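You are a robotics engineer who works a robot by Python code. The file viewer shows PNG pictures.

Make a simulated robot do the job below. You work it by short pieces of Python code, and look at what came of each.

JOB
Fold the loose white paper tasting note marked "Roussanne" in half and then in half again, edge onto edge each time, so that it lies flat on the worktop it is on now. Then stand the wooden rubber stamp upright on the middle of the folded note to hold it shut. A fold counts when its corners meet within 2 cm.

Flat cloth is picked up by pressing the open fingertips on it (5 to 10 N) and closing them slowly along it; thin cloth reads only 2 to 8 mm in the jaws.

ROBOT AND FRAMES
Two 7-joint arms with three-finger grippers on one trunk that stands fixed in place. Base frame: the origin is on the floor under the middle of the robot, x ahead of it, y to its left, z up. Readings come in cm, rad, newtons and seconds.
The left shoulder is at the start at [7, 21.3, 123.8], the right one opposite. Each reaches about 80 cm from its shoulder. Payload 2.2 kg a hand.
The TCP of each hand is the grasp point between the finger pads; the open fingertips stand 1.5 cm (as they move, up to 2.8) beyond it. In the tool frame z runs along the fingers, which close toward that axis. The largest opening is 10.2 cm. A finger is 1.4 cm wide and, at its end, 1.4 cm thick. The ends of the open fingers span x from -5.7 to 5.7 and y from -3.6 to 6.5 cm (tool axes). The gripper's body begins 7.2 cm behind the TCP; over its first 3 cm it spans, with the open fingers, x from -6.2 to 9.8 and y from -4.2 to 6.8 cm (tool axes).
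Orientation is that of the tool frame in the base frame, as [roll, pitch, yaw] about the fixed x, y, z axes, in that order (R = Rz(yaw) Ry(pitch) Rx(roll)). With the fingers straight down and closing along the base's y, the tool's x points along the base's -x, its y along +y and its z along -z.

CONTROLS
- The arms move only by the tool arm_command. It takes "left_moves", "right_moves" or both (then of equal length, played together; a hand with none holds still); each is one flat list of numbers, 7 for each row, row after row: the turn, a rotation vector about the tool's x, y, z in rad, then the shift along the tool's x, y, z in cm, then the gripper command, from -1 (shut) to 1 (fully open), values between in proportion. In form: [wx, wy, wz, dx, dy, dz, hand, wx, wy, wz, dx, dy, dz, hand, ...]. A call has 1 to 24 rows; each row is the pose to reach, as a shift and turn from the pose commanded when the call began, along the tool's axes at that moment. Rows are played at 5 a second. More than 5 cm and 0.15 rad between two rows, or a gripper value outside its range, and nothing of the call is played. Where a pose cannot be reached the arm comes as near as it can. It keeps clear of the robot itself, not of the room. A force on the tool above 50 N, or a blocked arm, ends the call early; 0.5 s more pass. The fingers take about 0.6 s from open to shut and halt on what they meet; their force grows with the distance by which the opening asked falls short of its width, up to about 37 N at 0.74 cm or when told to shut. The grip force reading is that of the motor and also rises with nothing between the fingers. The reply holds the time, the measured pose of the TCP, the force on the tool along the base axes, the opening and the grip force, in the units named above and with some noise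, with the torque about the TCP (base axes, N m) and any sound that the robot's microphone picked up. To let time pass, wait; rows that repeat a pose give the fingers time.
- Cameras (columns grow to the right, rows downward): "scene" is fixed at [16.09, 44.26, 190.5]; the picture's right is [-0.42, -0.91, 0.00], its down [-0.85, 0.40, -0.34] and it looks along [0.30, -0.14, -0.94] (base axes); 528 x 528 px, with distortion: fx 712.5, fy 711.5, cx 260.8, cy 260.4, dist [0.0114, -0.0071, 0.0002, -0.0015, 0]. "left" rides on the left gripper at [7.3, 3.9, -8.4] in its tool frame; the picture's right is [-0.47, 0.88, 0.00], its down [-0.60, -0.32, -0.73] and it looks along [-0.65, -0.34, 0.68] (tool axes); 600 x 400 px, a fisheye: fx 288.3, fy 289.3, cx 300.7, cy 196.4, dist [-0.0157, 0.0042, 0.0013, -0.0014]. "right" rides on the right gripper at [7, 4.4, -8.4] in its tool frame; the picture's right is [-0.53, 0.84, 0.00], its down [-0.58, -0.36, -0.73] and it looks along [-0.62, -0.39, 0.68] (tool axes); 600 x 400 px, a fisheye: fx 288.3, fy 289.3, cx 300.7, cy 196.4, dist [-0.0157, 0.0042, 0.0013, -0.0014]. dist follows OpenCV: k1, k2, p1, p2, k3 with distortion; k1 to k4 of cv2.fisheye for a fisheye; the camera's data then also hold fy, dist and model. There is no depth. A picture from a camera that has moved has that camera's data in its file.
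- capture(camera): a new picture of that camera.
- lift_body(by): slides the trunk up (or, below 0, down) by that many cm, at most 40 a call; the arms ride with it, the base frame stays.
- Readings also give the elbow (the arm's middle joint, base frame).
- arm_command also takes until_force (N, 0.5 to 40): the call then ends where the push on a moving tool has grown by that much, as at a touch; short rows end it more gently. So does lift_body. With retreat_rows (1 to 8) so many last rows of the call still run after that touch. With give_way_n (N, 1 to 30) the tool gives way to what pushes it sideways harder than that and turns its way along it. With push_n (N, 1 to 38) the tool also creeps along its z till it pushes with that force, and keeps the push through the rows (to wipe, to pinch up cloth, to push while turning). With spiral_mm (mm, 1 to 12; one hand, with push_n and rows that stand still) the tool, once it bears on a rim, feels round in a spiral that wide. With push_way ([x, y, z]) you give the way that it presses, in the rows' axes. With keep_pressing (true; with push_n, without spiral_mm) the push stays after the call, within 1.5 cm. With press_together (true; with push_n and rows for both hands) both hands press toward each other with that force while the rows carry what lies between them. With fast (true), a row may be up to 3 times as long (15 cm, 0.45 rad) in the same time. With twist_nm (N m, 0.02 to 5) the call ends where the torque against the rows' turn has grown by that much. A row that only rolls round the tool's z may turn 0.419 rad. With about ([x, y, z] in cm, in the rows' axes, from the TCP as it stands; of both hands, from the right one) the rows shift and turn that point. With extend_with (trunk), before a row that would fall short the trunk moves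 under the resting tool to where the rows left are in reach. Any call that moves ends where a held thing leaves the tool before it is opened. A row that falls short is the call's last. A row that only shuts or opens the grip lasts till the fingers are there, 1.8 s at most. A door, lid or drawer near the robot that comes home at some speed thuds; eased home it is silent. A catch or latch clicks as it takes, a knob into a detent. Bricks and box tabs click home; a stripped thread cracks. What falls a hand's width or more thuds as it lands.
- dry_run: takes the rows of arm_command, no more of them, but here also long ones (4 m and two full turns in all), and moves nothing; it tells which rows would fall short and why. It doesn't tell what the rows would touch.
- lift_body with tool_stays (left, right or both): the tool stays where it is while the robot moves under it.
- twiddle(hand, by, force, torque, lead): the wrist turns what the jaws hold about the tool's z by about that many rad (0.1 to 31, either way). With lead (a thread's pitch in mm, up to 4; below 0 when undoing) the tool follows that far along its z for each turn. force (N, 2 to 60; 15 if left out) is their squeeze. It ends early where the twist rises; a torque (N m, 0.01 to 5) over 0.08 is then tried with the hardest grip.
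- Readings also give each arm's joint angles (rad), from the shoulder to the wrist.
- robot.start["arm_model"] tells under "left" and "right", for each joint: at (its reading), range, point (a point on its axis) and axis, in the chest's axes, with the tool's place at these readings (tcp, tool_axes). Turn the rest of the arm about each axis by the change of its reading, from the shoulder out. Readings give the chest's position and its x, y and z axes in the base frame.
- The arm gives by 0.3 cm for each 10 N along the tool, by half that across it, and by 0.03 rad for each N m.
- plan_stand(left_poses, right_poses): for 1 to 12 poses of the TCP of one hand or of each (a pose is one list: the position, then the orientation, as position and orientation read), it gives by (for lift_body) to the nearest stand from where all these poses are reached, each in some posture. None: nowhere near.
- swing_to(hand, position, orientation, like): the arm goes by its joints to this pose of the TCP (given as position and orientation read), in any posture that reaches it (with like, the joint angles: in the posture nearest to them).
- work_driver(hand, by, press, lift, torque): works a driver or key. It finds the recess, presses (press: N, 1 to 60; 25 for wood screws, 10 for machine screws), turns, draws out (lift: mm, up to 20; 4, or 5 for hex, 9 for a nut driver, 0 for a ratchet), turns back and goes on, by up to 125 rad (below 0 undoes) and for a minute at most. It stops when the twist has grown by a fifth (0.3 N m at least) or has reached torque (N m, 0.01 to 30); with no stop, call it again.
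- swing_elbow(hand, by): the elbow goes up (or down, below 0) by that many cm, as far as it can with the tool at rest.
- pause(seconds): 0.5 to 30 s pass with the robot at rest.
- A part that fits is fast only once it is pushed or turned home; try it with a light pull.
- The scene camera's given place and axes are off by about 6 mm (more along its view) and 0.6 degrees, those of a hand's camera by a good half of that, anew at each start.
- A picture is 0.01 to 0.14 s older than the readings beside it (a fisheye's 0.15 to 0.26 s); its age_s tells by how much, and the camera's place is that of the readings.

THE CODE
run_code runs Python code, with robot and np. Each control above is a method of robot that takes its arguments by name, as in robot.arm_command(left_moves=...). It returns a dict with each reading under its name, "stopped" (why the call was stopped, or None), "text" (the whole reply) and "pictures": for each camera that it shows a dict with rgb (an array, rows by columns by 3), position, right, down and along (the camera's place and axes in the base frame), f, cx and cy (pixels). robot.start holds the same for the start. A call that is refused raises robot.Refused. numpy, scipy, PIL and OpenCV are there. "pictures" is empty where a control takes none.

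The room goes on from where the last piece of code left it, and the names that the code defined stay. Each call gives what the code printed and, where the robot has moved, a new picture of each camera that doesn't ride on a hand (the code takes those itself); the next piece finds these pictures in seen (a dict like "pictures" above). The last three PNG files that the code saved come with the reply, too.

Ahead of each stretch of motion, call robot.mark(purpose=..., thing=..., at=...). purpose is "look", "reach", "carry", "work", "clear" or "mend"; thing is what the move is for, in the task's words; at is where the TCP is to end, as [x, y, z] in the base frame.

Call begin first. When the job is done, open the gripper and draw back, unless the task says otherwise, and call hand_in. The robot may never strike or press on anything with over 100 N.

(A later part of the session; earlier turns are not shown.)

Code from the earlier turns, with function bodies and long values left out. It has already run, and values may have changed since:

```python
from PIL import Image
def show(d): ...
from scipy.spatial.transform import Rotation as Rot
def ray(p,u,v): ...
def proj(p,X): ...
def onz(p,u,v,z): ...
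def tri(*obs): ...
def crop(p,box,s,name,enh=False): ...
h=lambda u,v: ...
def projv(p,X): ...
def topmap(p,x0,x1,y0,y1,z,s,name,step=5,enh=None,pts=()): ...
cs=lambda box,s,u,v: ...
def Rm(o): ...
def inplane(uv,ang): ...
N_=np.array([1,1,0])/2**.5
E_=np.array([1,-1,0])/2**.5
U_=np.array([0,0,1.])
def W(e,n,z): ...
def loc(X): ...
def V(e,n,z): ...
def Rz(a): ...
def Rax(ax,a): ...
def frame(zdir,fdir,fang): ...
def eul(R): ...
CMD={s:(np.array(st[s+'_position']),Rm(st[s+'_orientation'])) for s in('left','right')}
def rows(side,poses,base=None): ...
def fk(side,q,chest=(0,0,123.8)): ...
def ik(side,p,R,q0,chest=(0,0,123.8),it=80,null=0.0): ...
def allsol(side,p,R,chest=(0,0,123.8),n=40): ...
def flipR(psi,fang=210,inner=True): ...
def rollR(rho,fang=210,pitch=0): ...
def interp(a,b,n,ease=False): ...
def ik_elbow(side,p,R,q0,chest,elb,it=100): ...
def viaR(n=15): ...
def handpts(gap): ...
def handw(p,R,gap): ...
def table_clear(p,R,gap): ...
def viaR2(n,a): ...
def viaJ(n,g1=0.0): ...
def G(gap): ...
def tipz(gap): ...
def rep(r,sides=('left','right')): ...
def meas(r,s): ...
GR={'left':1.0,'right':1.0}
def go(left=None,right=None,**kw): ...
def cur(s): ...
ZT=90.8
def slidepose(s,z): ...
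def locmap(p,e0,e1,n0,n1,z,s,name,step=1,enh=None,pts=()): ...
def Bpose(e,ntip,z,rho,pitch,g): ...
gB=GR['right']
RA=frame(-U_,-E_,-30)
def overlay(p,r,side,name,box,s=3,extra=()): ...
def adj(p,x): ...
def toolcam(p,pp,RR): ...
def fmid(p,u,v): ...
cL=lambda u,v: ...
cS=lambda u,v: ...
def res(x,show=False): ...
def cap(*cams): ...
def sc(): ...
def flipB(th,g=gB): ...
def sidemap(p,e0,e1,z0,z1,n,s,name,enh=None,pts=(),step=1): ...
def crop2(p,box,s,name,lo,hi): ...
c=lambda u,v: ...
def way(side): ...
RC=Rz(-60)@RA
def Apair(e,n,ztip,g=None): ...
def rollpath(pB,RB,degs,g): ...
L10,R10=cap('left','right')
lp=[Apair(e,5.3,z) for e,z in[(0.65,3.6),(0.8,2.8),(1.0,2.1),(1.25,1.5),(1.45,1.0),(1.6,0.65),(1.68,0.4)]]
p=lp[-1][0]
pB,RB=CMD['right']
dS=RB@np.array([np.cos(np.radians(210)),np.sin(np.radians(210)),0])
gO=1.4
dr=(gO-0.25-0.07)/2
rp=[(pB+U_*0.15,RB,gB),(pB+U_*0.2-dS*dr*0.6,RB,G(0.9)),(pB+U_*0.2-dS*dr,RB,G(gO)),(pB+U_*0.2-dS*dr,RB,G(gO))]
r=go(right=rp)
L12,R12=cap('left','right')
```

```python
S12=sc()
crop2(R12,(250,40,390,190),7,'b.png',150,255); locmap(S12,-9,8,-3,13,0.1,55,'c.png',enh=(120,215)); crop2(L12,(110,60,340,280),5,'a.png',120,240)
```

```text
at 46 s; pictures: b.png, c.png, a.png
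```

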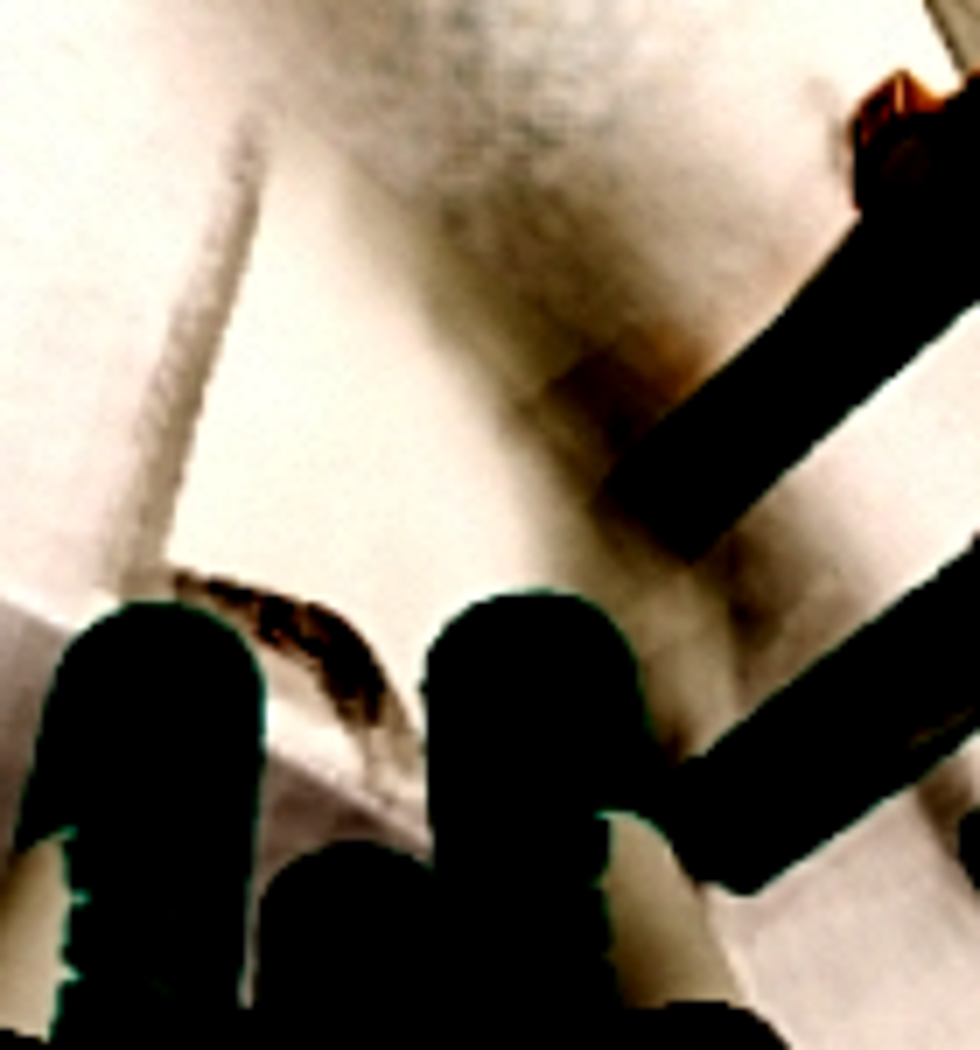

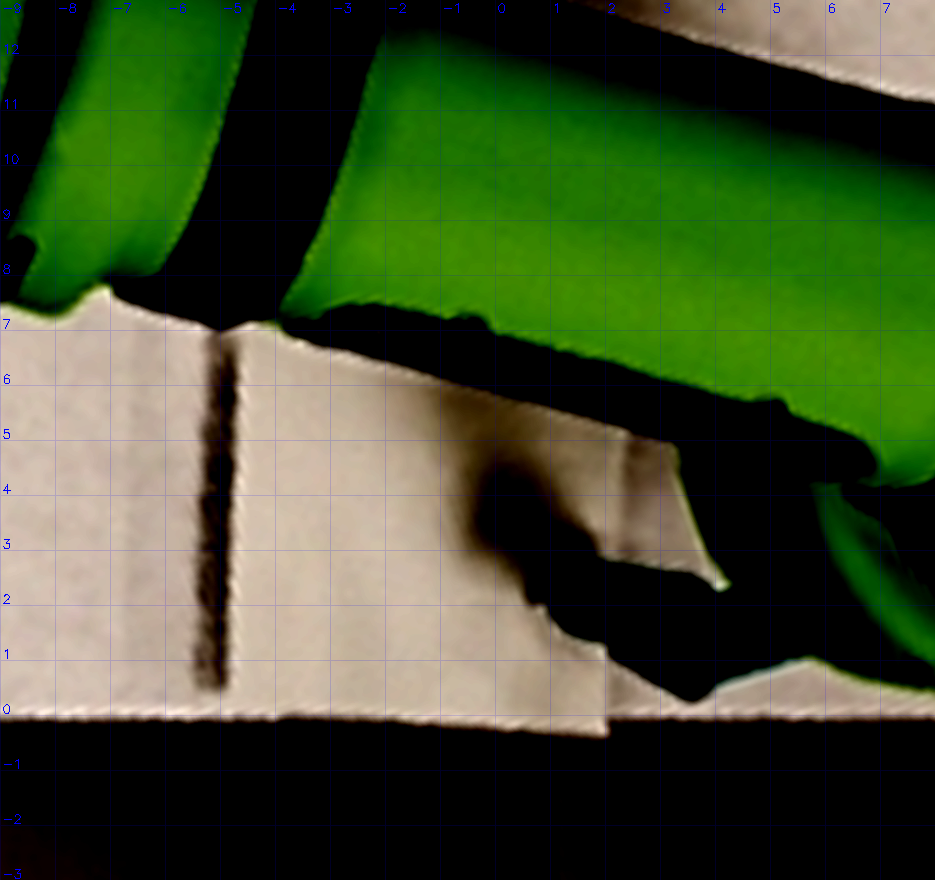

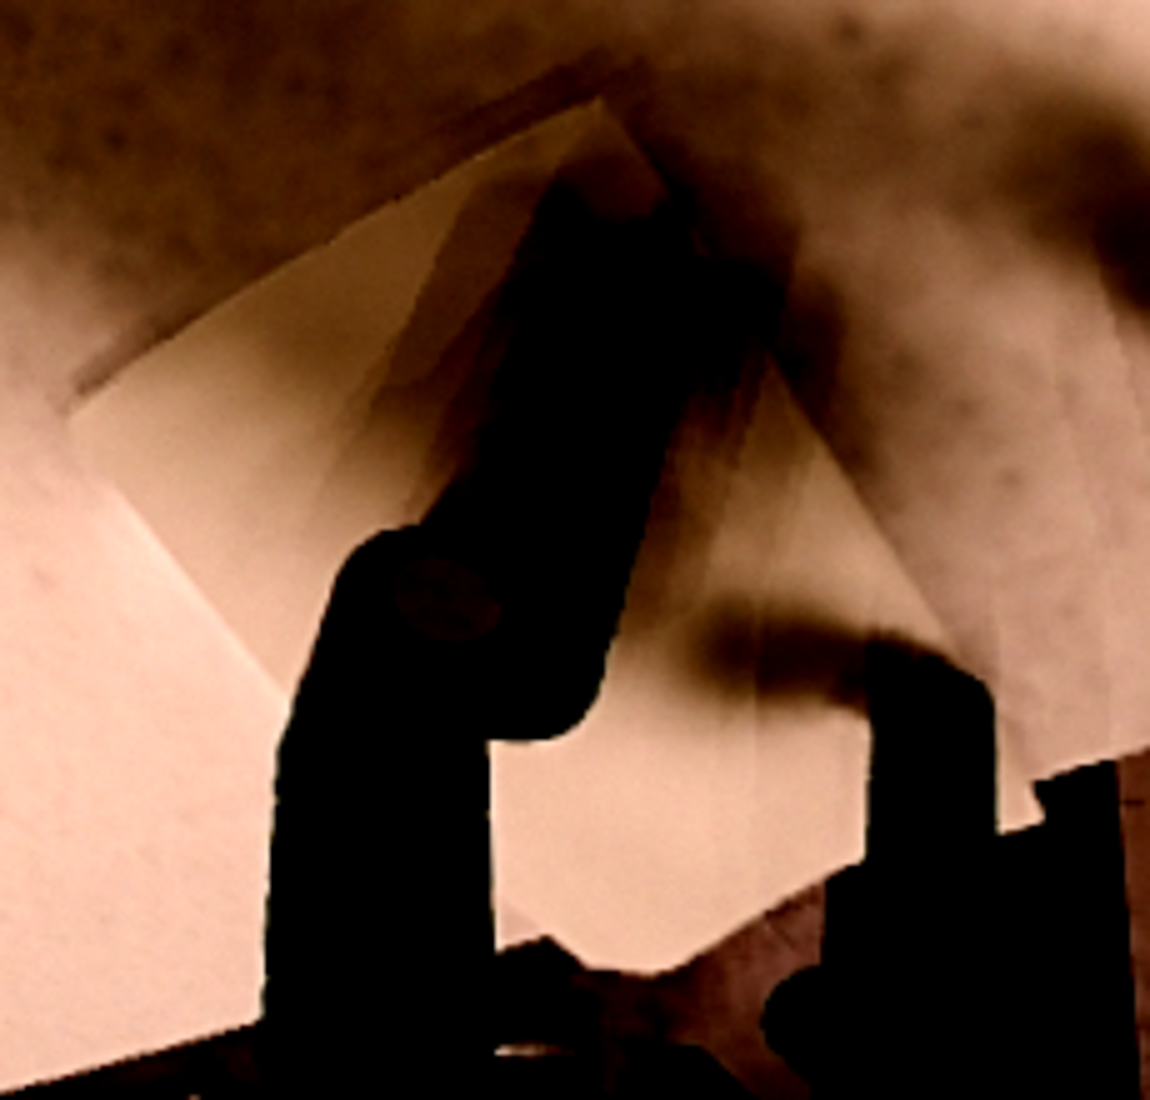

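```python
e0=1.5; eB2=e0+5.28-1.2
a=cur('right'); l0=loc(a[0]); l1=np.array([eB2,-7.4,-0.3]); gP=G(4.6)
rp=[]; rhos=[214,207,190,167,144,121,98,75,52,30,12,0]; pit=[3,0]+[0]*10
for i,(rho,pt) in enumerate(zip(rhos,pit)):
    t=(i+1)/12; u=3*t*t-2*t**3; un=1-(1-min(1,t*2.2))**2
    rp.append((W(l0[0]+(l1[0]-l0[0])*u,l0[1]+(l1[1]-l0[1])*un,l0[2]+(l1[2]-l0[2])*u),Rax(-E_,pt)@rollR(rho),a[2]+(gP-a[2])*u))
print(robot.dry_run(right_moves=rows('right',rp))['text'])
robot.mark(purpose='reach',thing='tasting note',at=list(map(float,rp[-1][0])))
try: r=go(right=rp)
except robot.Refused as ex:
    print('refused',ex); r=go(right=rp,fast=True)
cP0=np.array([-1.35,5.12]); cP1=np.array([e0,0.32]); pA0,RA0=CMD['left']
def turnA(t,z):
    c=cP0+(cP1-cP0)*t; Rr=Rz(93.2*t); p=W(*c,0)+Rr@(pA0-W(*cP0,0)); p[2]=z; return (p,Rr@RA0,GR['left'])
z=pA0[2]
lp=[turnA(t,z) for t in (0,0,0,0.03,0.09,0.16,0.23,0.28)]
robot.mark(purpose='carry',thing='tasting note',at=list(map(float,turnA(1,z)[0])))
r=go(left=lp,push_n=2.5,keep_pressing=True); CMD['left']=turnA(0.28,CMD['left'][0][2])[:2]
L13,R13=cap('left','right')
```

```text
right hand would fall short: row 10, 11, 12 (row 10: joint 5, 7 at its end (1 is at the shoulder); short by 0.0 cm and 1.536 rad; another posture of the arm reaches the last pose; with extend_with the robot looks for a place from which the rows are in reach)
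refused row 3 steps farther than a row can; nothing moved
t 48.6 stopped None
right loc [ 5.52 -7.31 -0.53] F [-1.1, 1.0, 0.4] M [0.01, -0.01, -0.02] gap 4.33 gf 0.0 q [0.559, 0.511, -1.778, 1.88, -1.332, -0.887, 1.4] elb [ 24.33 -46.78   9.14]
t 50.8 stopped None
left loc [3.68 5.98 2.86] F [0.1, -0.4, 2.7] M [0.01, 0.04, -0.02] gap 5.38 gf 0.3 q [1.03, 0.787, -1.178, 1.918, 1.218, -1.688, -0.866] elb [-23.56  10.06  21.85]
at 51 s; pictures: scene, left.png, right.png
```

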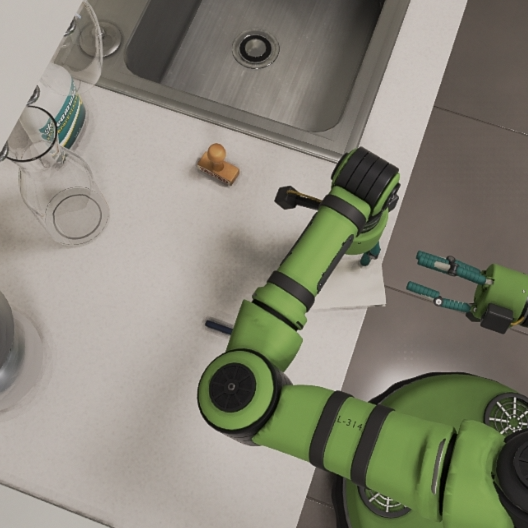

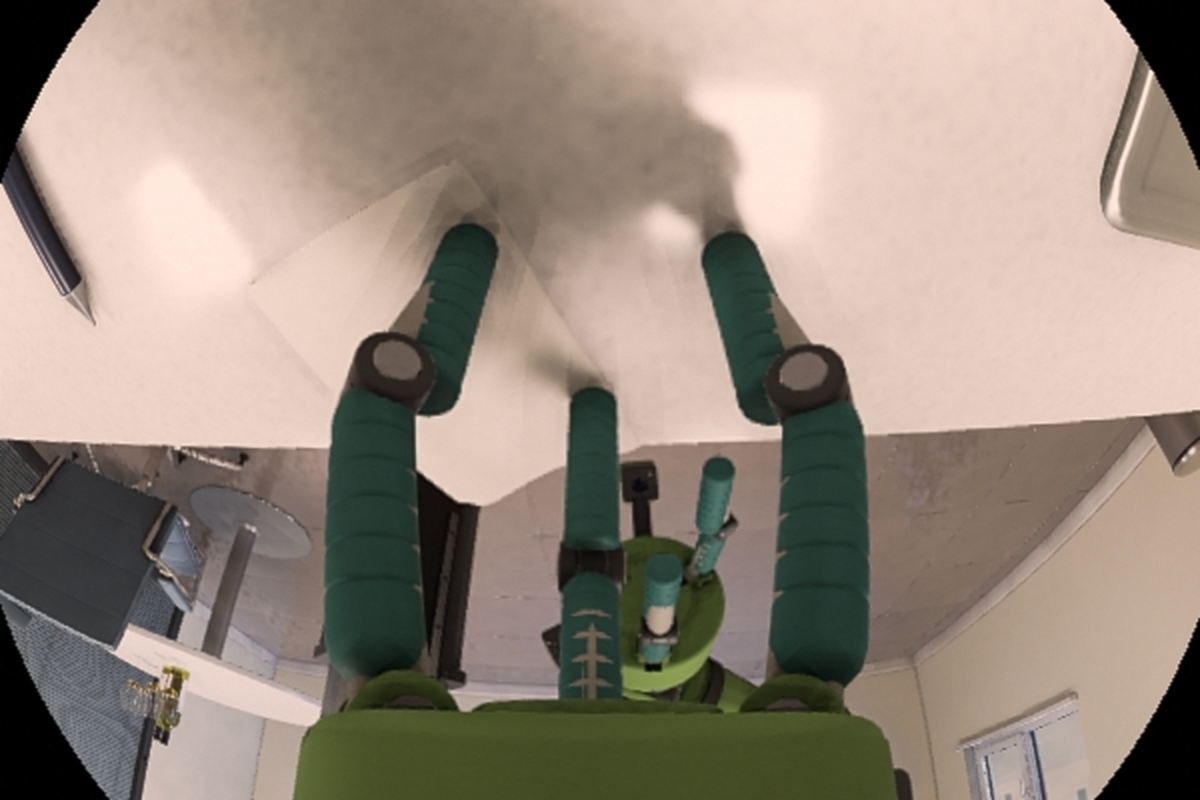

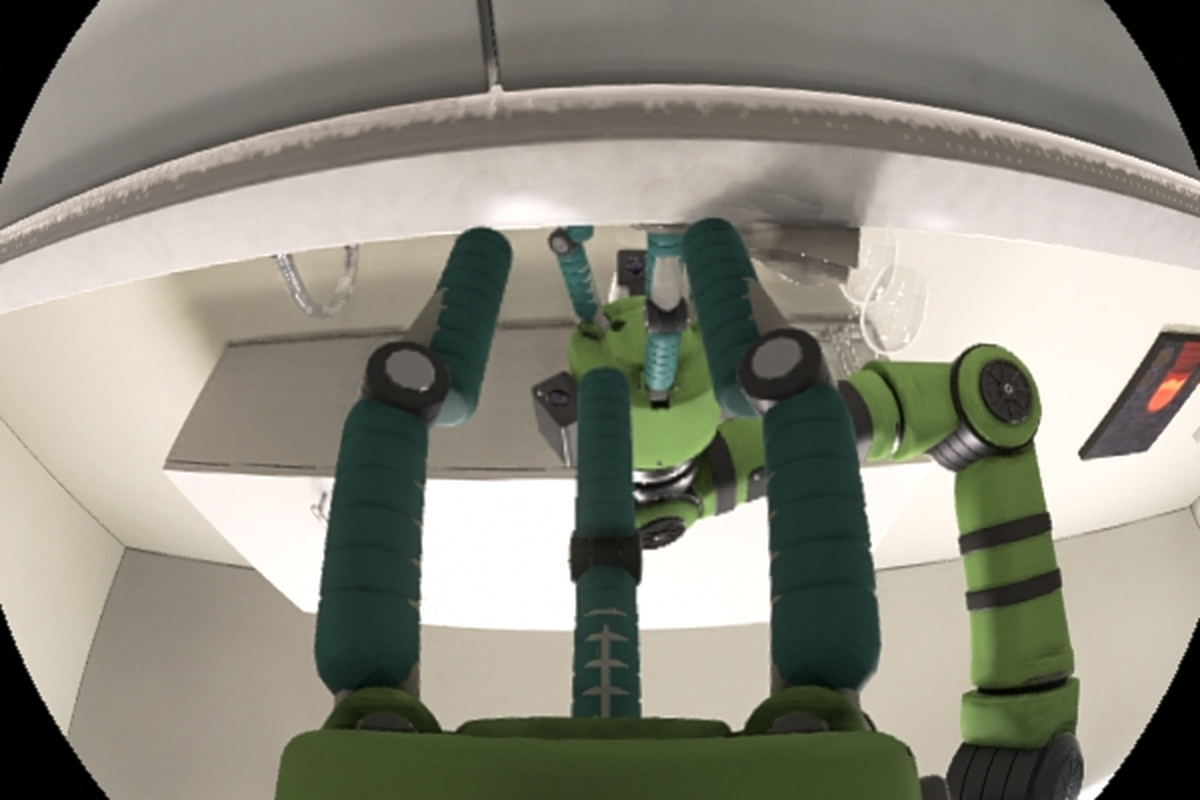

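```python
z=CMD['left'][0][2]
lp=[turnA(t,z) for t in (0.32,0.39,0.47,0.55,0.63,0.71,0.79,0.87,0.94,0.985,1.0)]
d=robot.dry_run(left_moves=rows('left',lp))['text']; print(d); assert 'every row' in d
r=go(left=lp,push_n=2.5,keep_pressing=True); CMD['left']=turnA(1,CMD['left'][0][2])[:2]
r=robot.pause(seconds=0.5) if False else r
L14,R14=cap('left','right'); S14=sc()
locmap(L14,-6,10,-6,8,0.1,60,'a.png',enh=(100,240))
```

```text
every row is in reach
t 53.4 stopped None
left loc [1.05 5.17 3.  ] F [0.5, 0.0, 2.4] M [-0.02, 0.06, -0.02] gap 5.38 gf 0.4 q [0.887, 0.831, -1.031, 2.028, 1.175, -1.756, 0.304] elb [-26.42   9.44  20.09]
at 53 s; pictures: scene, left.png, right.png, a.png
```

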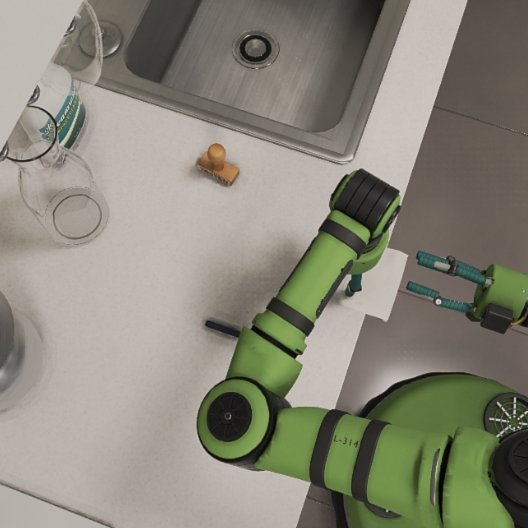

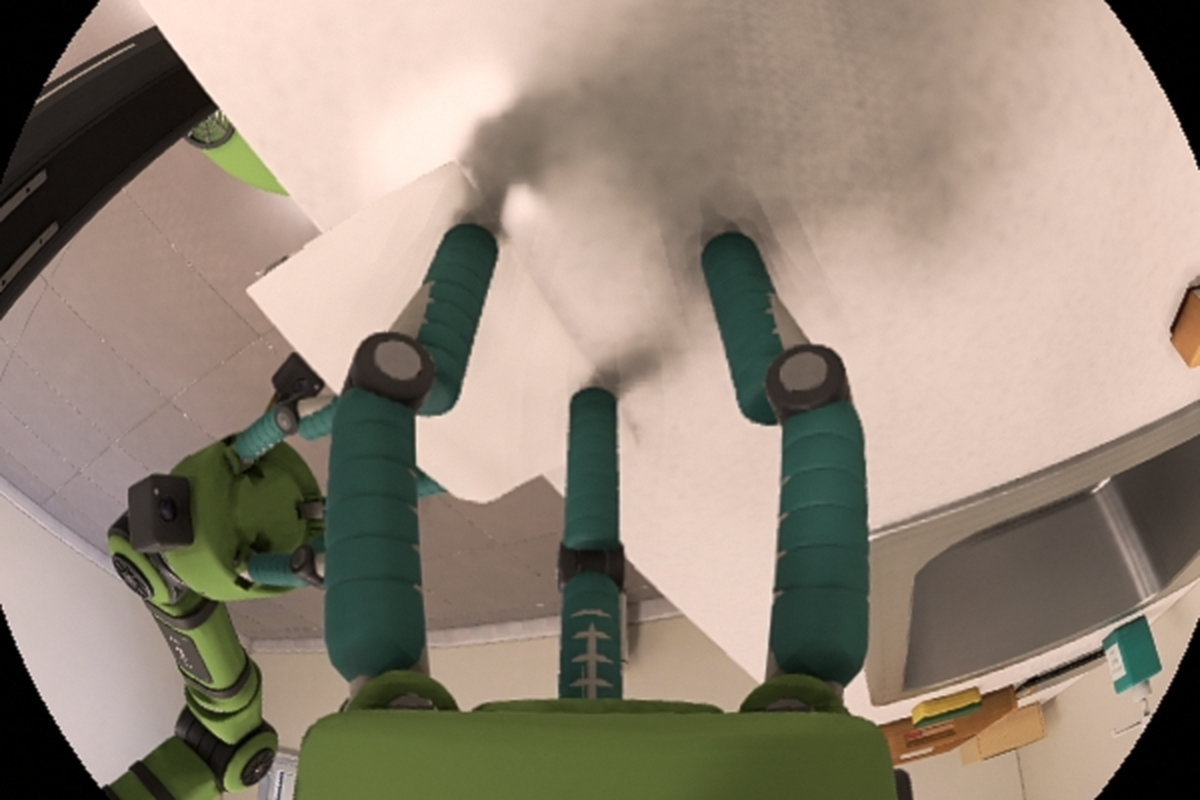

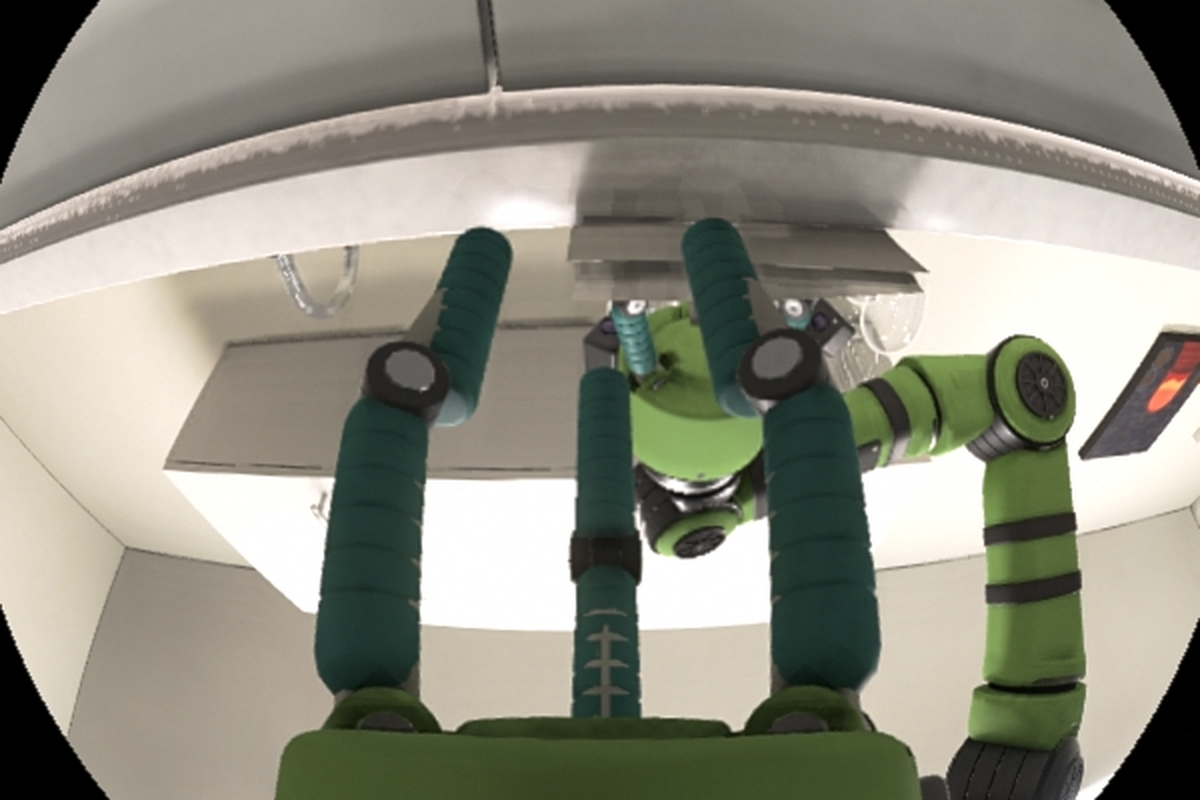

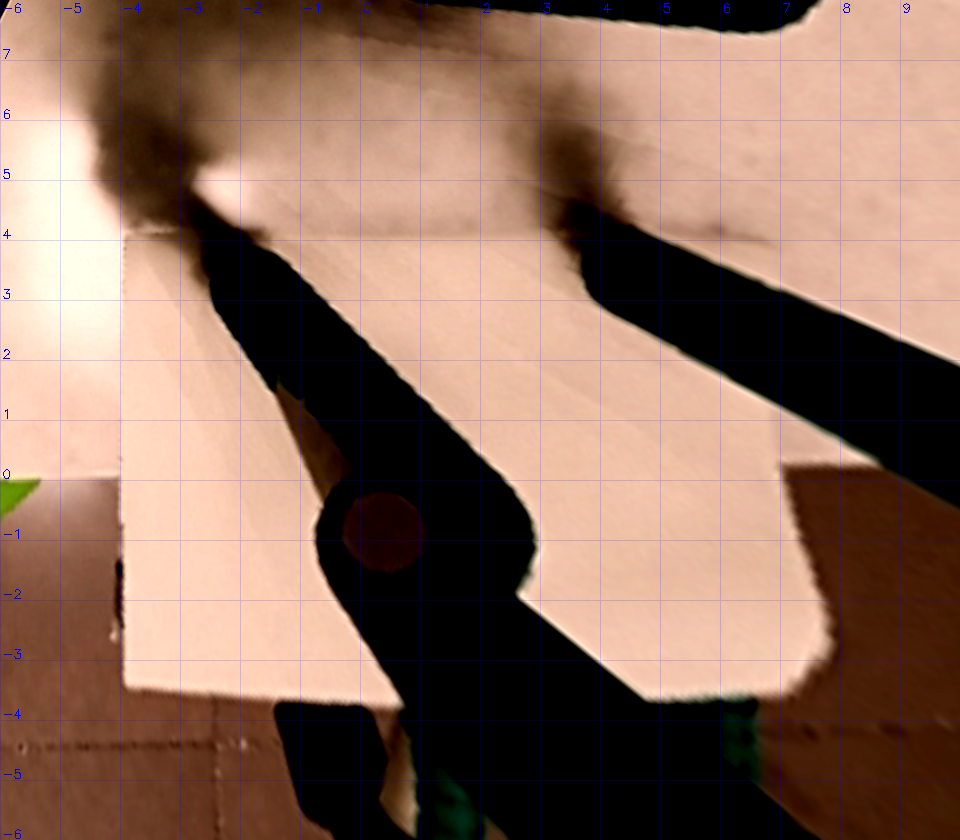

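```python
L14,R14,S14=cap('left','right','scene')
crop2(R14,(270,95,480,175),6,'a.png',40,200); locmap(S14,-6,10,-6,8,0.1,60,'b.png',enh=(60,220)); locmap(R14,-6,10,-6,2,0.1,60,'c.png',enh=(40,200))
```

```text
at 53 s; pictures: a.png, b.png, c.png
```

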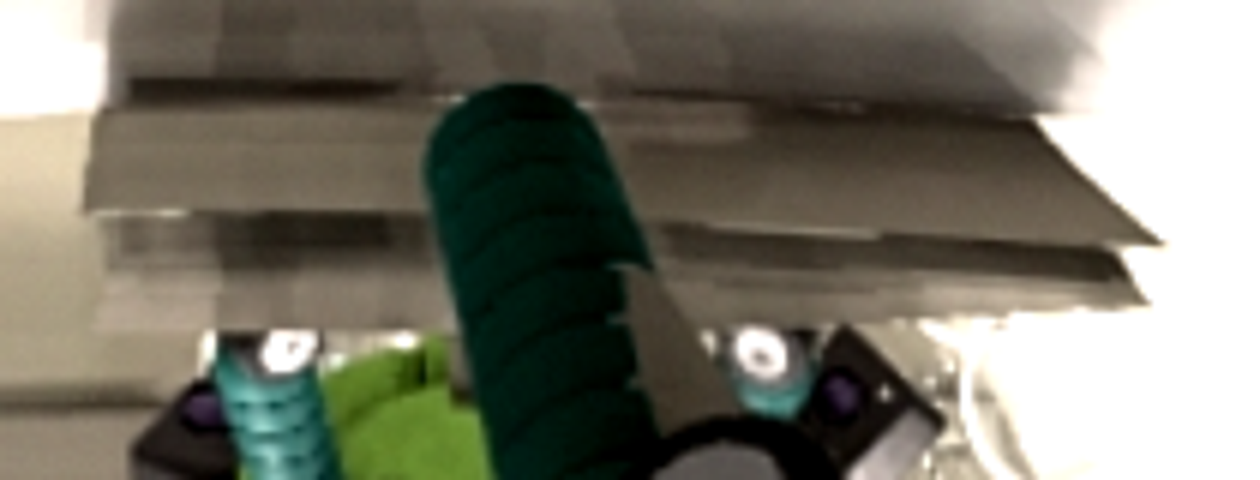

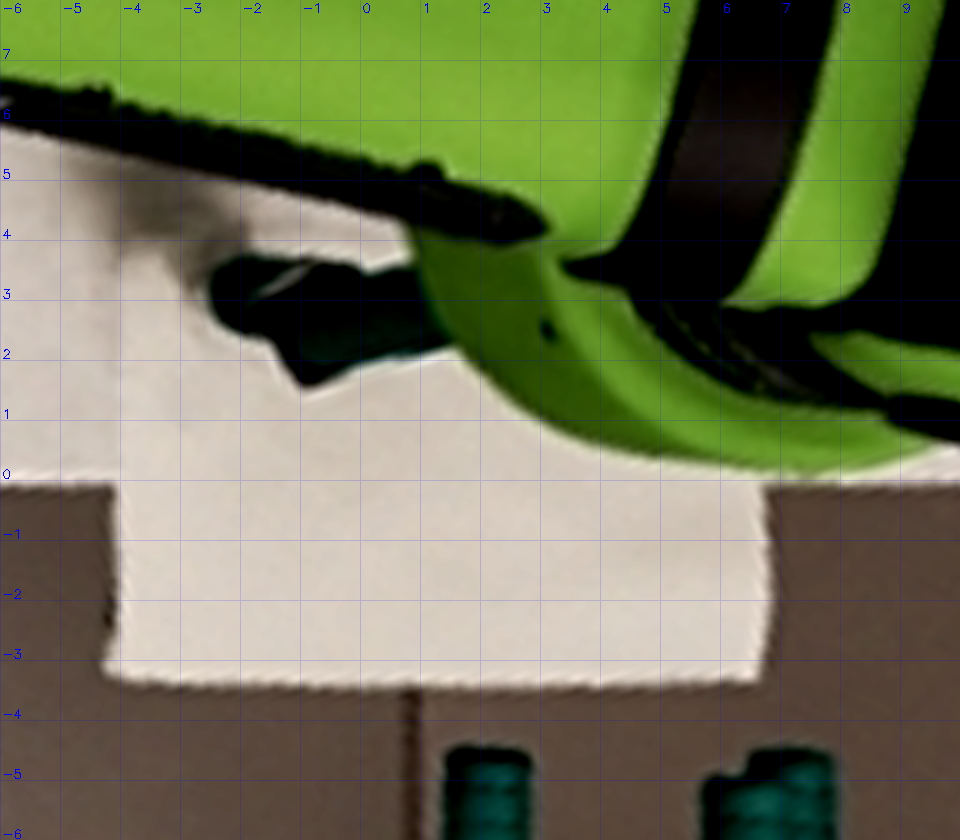

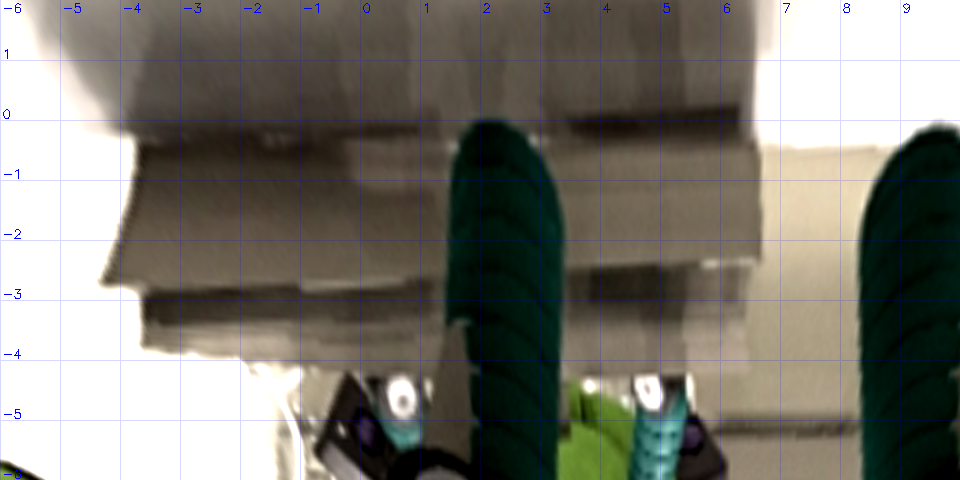

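```python
eB=5.35
path=[(W(5.5,-6.6,-0.45),rollR(0),G(4.6)),(W(5.4,-5.3,-0.5),rollR(0),G(4.6)),(W(eB,-4.0,-0.5),rollR(0),G(4.3)),(W(eB,-3.35,-0.45),rollR(0),G(3.5)),(W(eB,-3.2,-0.35),rollR(0),G(2.6)),(W(eB,-3.2,-0.25),rollR(0),G(1.8)),(W(eB,-3.2,-0.15),rollR(0),G(1.1)),(W(eB,-3.15,-0.1),rollR(0),G(0.6)),(W(eB,-3.15,-0.1),rollR(0),G(0.15)),(W(eB,-3.15,-0.1),rollR(0),G(0.15))]
d=robot.dry_run(right_moves=rows('right',path))['text']; print(d); assert 'every row' in d
robot.mark(purpose='reach',thing='tasting note',at=list(map(float,path[-1][0])))
r=go(right=path); rep(r,['left'])
L15,R15=cap('left','right')
locmap(sc(),-6,10,-6,8,0.1,60,'b.png',enh=(60,220))
```

```text
every row is in reach
t 60.9 stopped None
right loc [ 5.47 -3.02 -0.26] F [-1.2, 0.4, 2.5] M [0.02, -0.07, 0.06] gap 0.18 gf 37.1 q [0.59, 0.412, -1.728, 1.777, -1.281, -0.838, 1.398] elb [ 23.52 -43.83   8.76]
t 60.9 stopped None
left loc [1.1  5.02 2.85] F [0.9, -1.3, 1.8] M [-0.02, 0.04, 0.02] gap 5.38 gf 0.1 q [0.887, 0.833, -1.031, 2.028, 1.176, -1.754, 0.302] elb [-26.42   9.44  20.09]
at 62 s; pictures: scene, left.png, right.png, b.png
```

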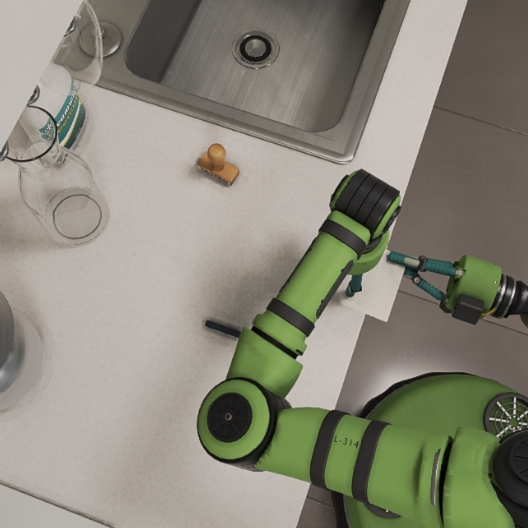

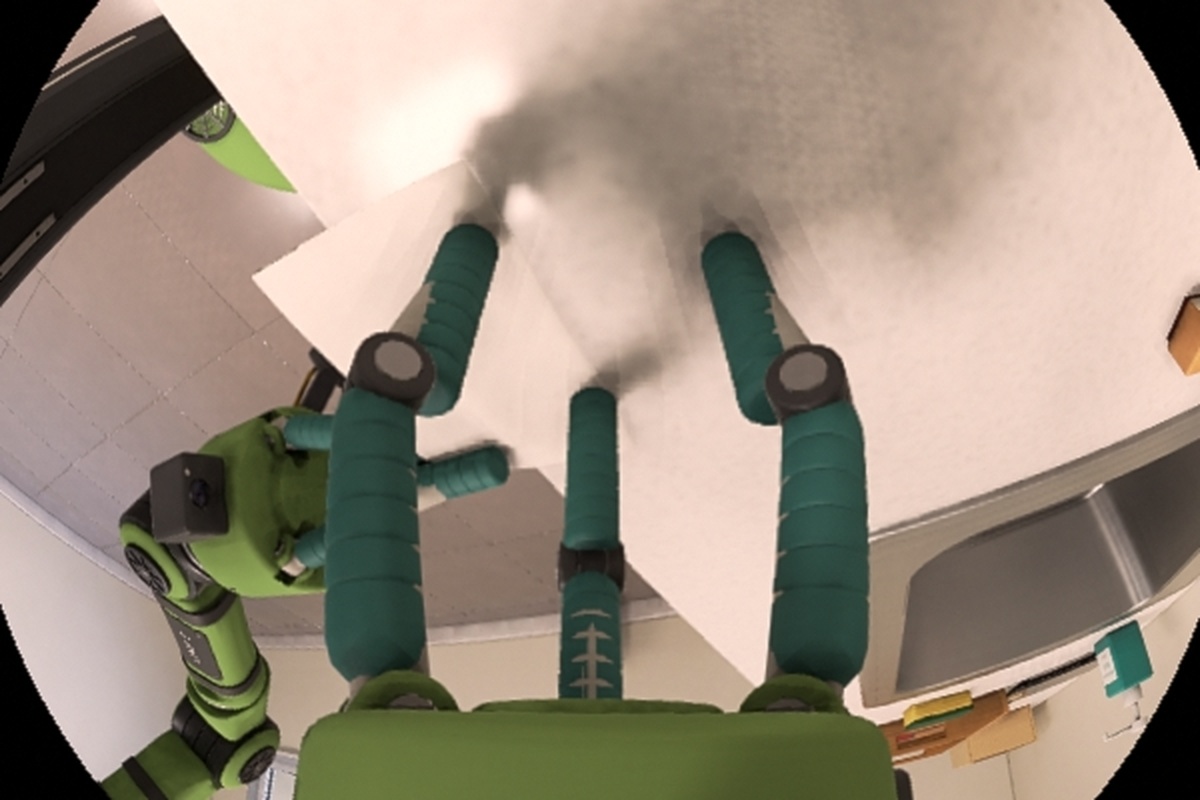

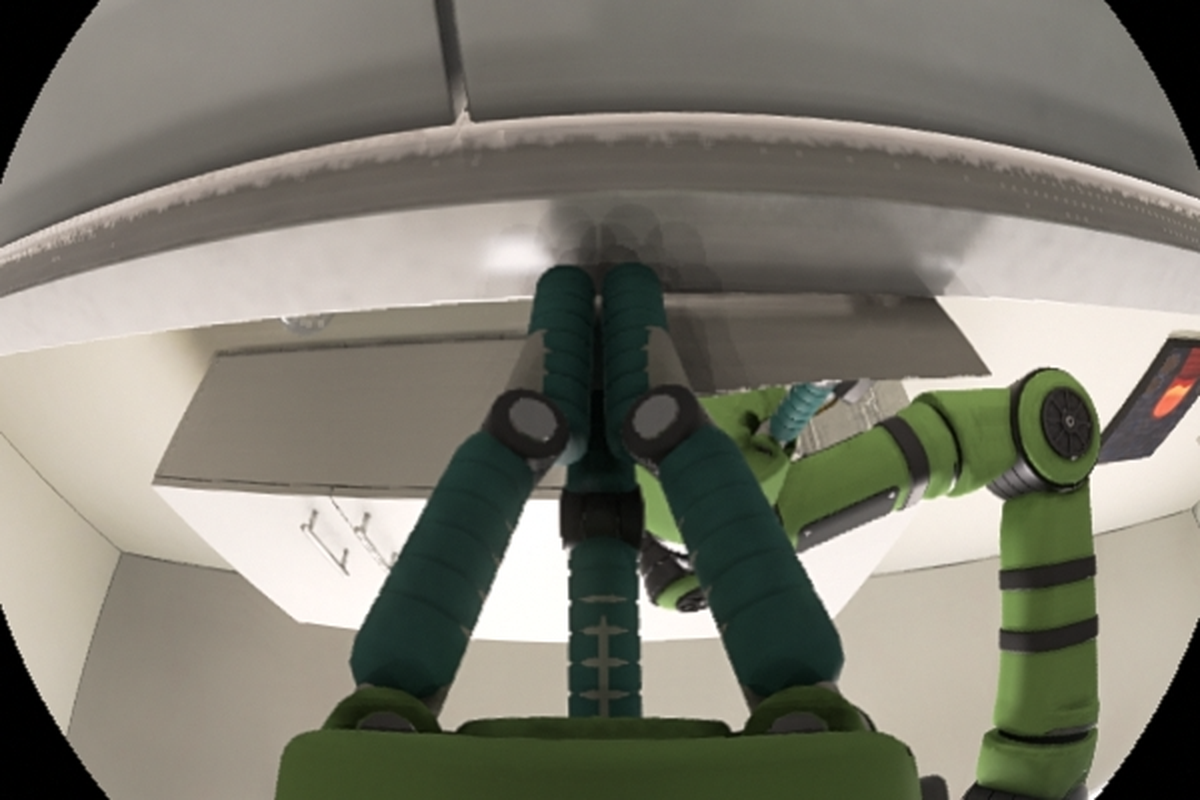

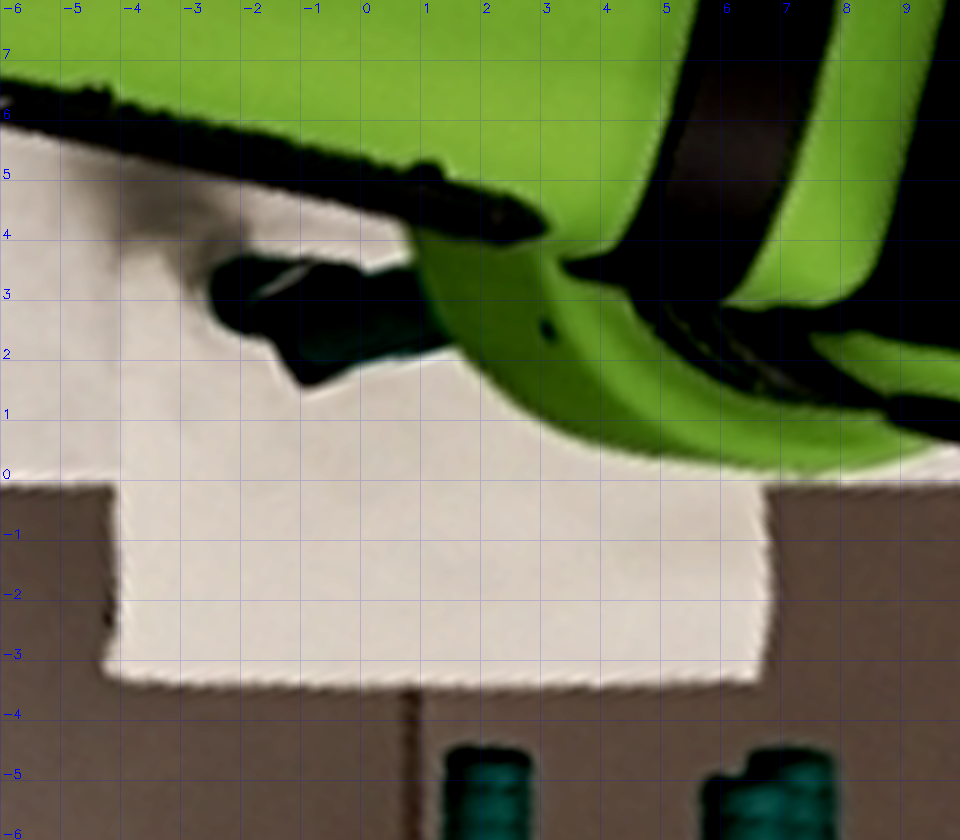

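```python
gapA2=0.7
pA2=W(-3.95,6.1,4.3)
a=cur('left'); n=11; lp=[]
zs=[0.8,1.8,2.7,3.2,3.3,3.2,3.0,2.6,2.1,1.7,1.45]
for i in range(n):
    u=max(0,(i-0.5)/(n-1.5)); u=3*u*u-2*u**3
    p=a[0]*(1-u)+pA2*u; p[2]=ZT+2.85+zs[i]; tr=max(0,min(1,(i-0.5)/(n-2.5)))
    lp.append((p,Rz(33.2*(1-tr))@RA,a[2]+(G(gapA2)-a[2])*tr))
B=[(5.35,-0.45,0.0,3),(5.35,-0.45,0.45,11),(5.35,-0.45,1.05,19),(5.35,-0.45,1.6,27),(5.33,-0.3,1.9,33),(5.3,0.2,2.0,38),(5.27,0.9,2.0,42),(5.24,1.65,2.0,45),(5.2,2.35,2.0,47),(5.18,2.85,2.0,48),(5.17,3.05,2.0,48)]
rp=[Bpose(*b,0,gB) for b in B]
eF=-3.95
FL=[(9.12,2.0,48),(8.6,2.7,72),(7.6,3.45,100),(6.3,4.05,130),(5.0,4.15,158),(3.9,3.75,177),(3.0,3.0,185),(2.55,2.3,184)]
fl=[Bpose(eF+xx,3.05,zz,rho,6*min(1,(rho-48)/130),gB) for xx,zz,rho in FL]
hold=(pA2-U_*1.3,RA,G(gapA2))
d=robot.dry_run(left_moves=rows('left',lp+[hold]*len(fl)),right_moves=rows('right',rp+fl))['text']; print(d)
d=robot.dry_run(left_moves=rows('left',lp),right_moves=rows('right',rp))['text']; assert 'every row' in d
robot.mark(purpose='work',thing='tasting note',at=list(map(float,rp[-1][0])))
r=go(left=lp,right=rp); r16=r
L16,R16,S16=cap('left','right','scene')
def tipsloc(r,side='left'):
    rr=r[side+'_finger_gap']/2+0.87; pp,RR=meas(r,side)
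    return [loc(pp+RR@np.array([rr*np.cos(np.radians(a)),rr*np.sin(np.radians(a)),2.8])) for a in(90,-30,210)]
print(tipsloc(r))
locmap(L16,-8,8,-2,11,0.1,60,'a.png',enh=(140,255),pts=tipsloc(r)); locmap(S16,-8,8,-2,11,0.1,60,'b.png',enh=(100,220))
```

```text
every row is in reach
t 65.5 stopped stopped in row 11 (right hand): the force on the tool passed its limit at 52 N (the readings are from after the stop); the commanded pose is now the measured one
left loc [-3.76  5.85  4.36] F [-1.0, 0.1, 0.7] M [-0.02, -0.02, 0.01] gap 0.45 gf 0.0 q [0.883, 1.021, -1.023, 2.162, 1.255, -1.705, -0.284] elb [-31.16   9.67  22.9 ]
right loc [ 5.15 -2.5   1.66] F [-2.7, -3.8, 1.9] M [0.01, 0.02, 0.01] gap 0.11 gf 36.9 q [0.737, 0.393, -1.84, 1.868, -1.087, -0.932, 0.483] elb [ 25.53 -41.17  11.15]
[array([-3.22,  6.81,  1.56]), array([-4.85,  5.85,  1.56]), array([-3.21,  4.91,  1.56])]
at 66 s; hardest force stop 52 N; pictures: scene, scene.png, a.png, b.png
```

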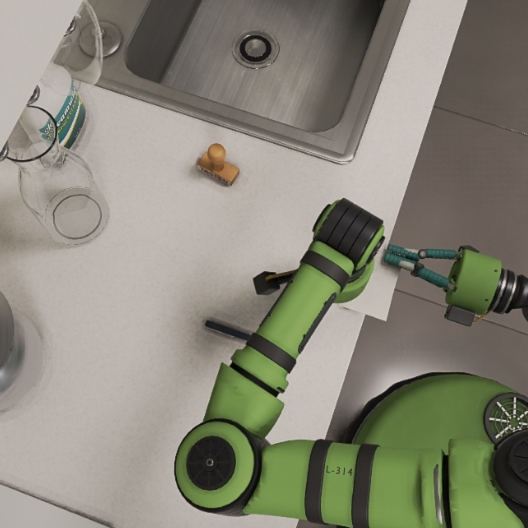

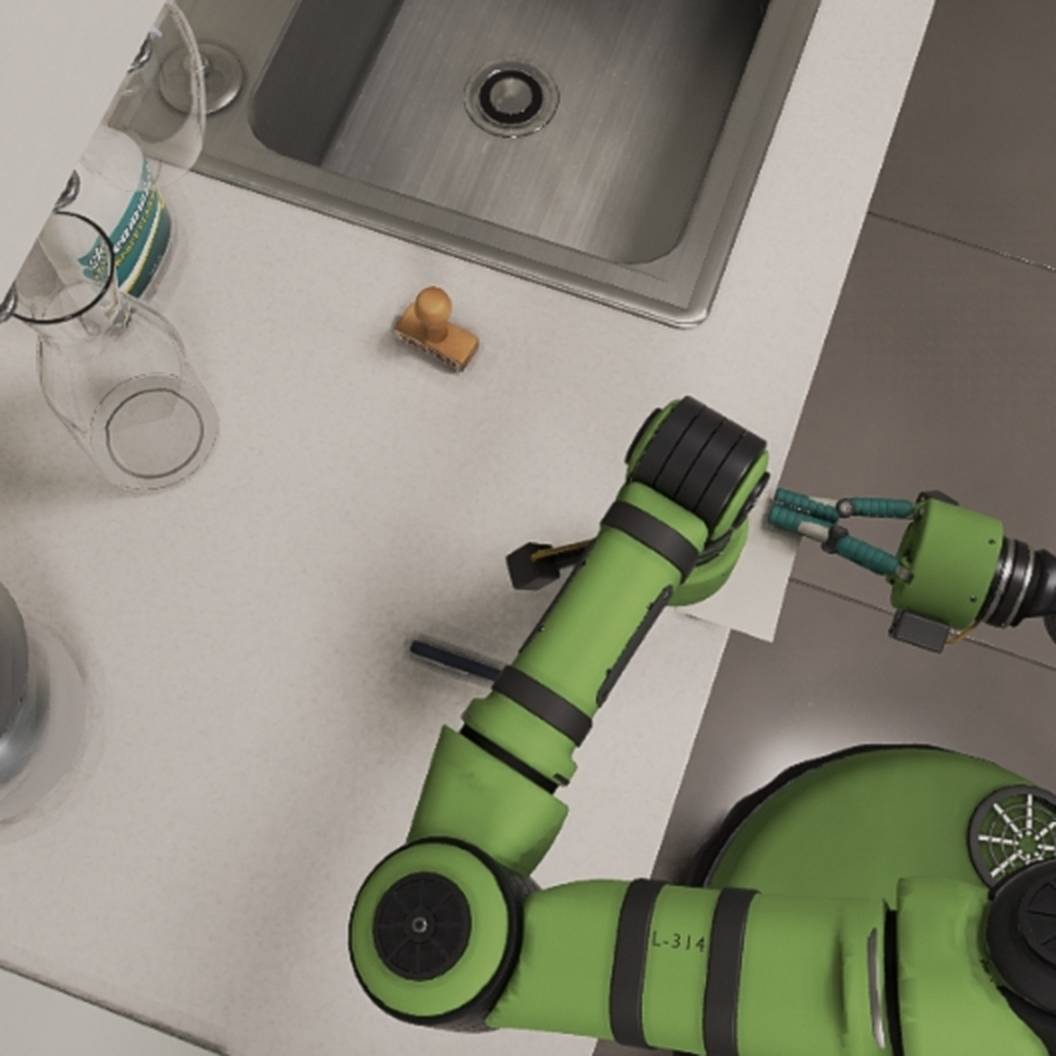

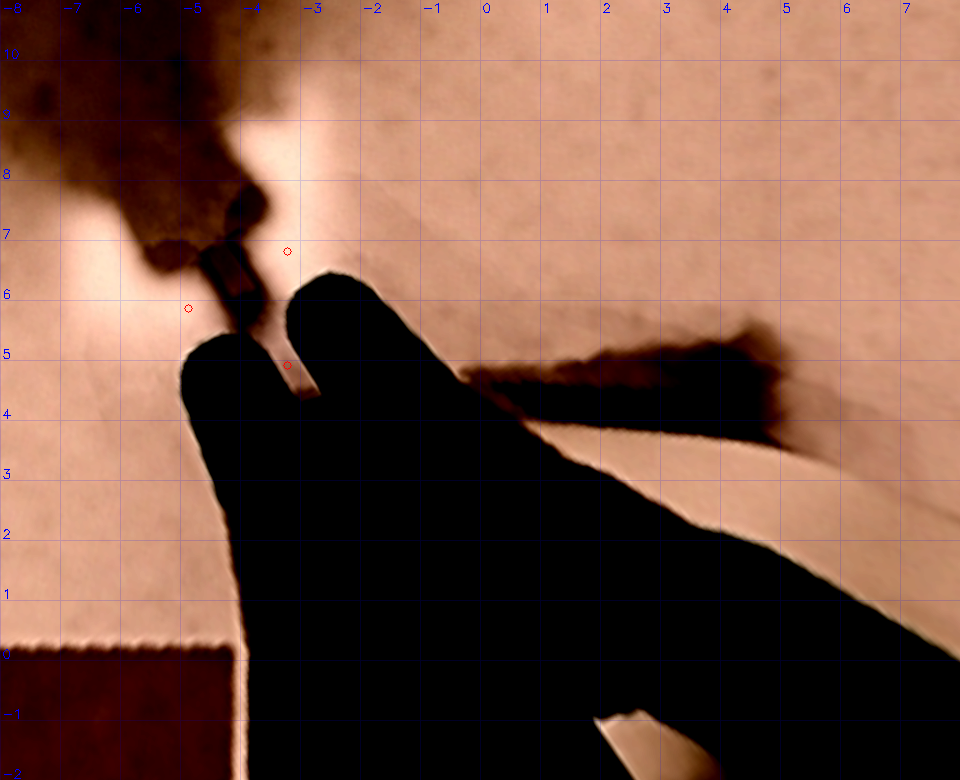

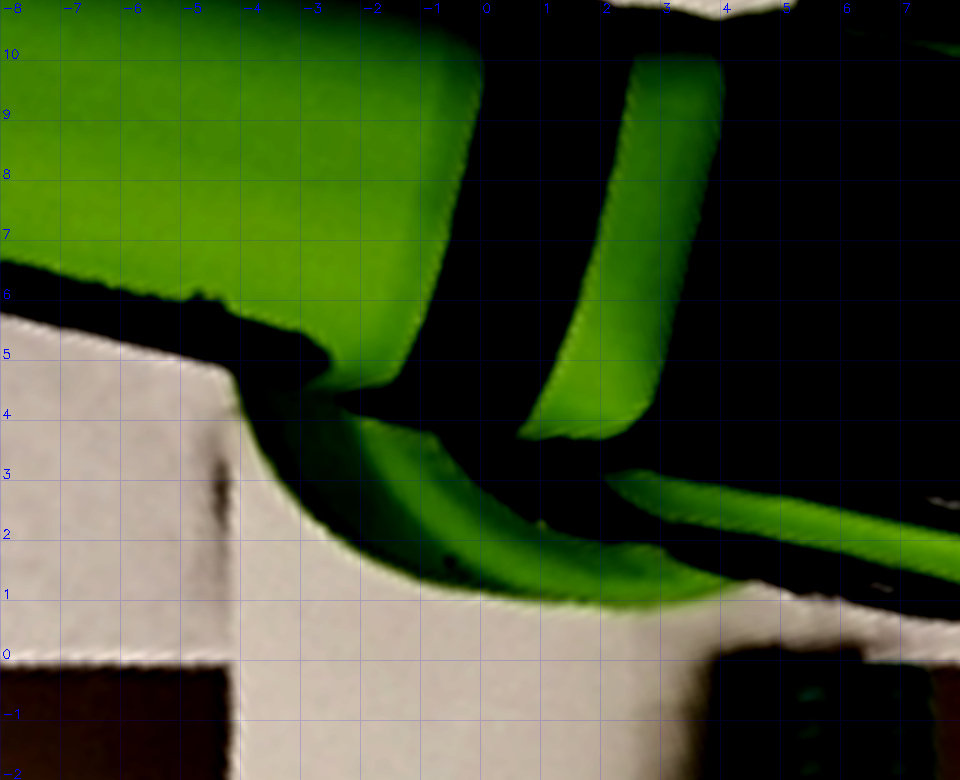

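```python
print(r16['text']); print(tipsloc(r16,'right'))
Image.fromarray(L16['rgb']).resize((1200,800),Image.LANCZOS).save('a.png'); Image.fromarray(R16['rgb']).resize((1200,800),Image.LANCZOS).save('b.png')
print(np.degrees(Rot.from_matrix(rollR(48).T@CMD['right'][1]).as_rotvec()))
```

```text
time: 65.5
left_position: [38.48, 23.45, 95.16]
left_orientation: [3.14, 0.0, 1.837]
left_force: [-1.0, 0.1, 0.7]
left_moment: [-0.02, -0.02, 0.01]
left_finger_gap: 0.45
left_finger_force: 0.0
left_joint angles: [0.883, 1.021, -1.023, 2.162, 1.255, -1.705, -0.284]
left_elbow: [21.8, 45.52, 113.7]
right_position: [38.87, 11.24, 92.46]
right_orientation: [-1.595, 0.21, -0.787]
right_force: [-2.7, -3.8, 1.9]
right_moment: [0.01, 0.02, 0.01]
right_finger_gap: 0.11
right_finger_force: 36.9
right_joint angles: [0.737, 0.393, -1.84, 1.868, -1.087, -0.932, 0.483]
right_elbow: [25.94, -30.52, 101.95]
left joints allow a turn about the tool's z of: [2.793, -3.316]
right joints allow a turn about the tool's z of: [5.76, -3.84]
trunk travel left (down, up): [-77.5, 16.5]
chest position: [-0.06, -0.11, 123.76]
chest axes: [[1.0, 0.0, 0.0008], [0.0, 1.0, 0.0007], [-0.0008, -0.0007, 1.0]]
stops so far: 1, the hardest at 52 N
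stopped in row 11 (right hand): the force on the tool passed its limit at 52 N (the readings are from after the stop); the commanded pose is now the measured one
[array([4.95, 0.27, 0.69]), array([6.02, 0.31, 1.88]), array([4.45, 0.31, 2.21])]
[-1.37  0.09  0.03]
at 66 s; pictures: a.png, b.png
```

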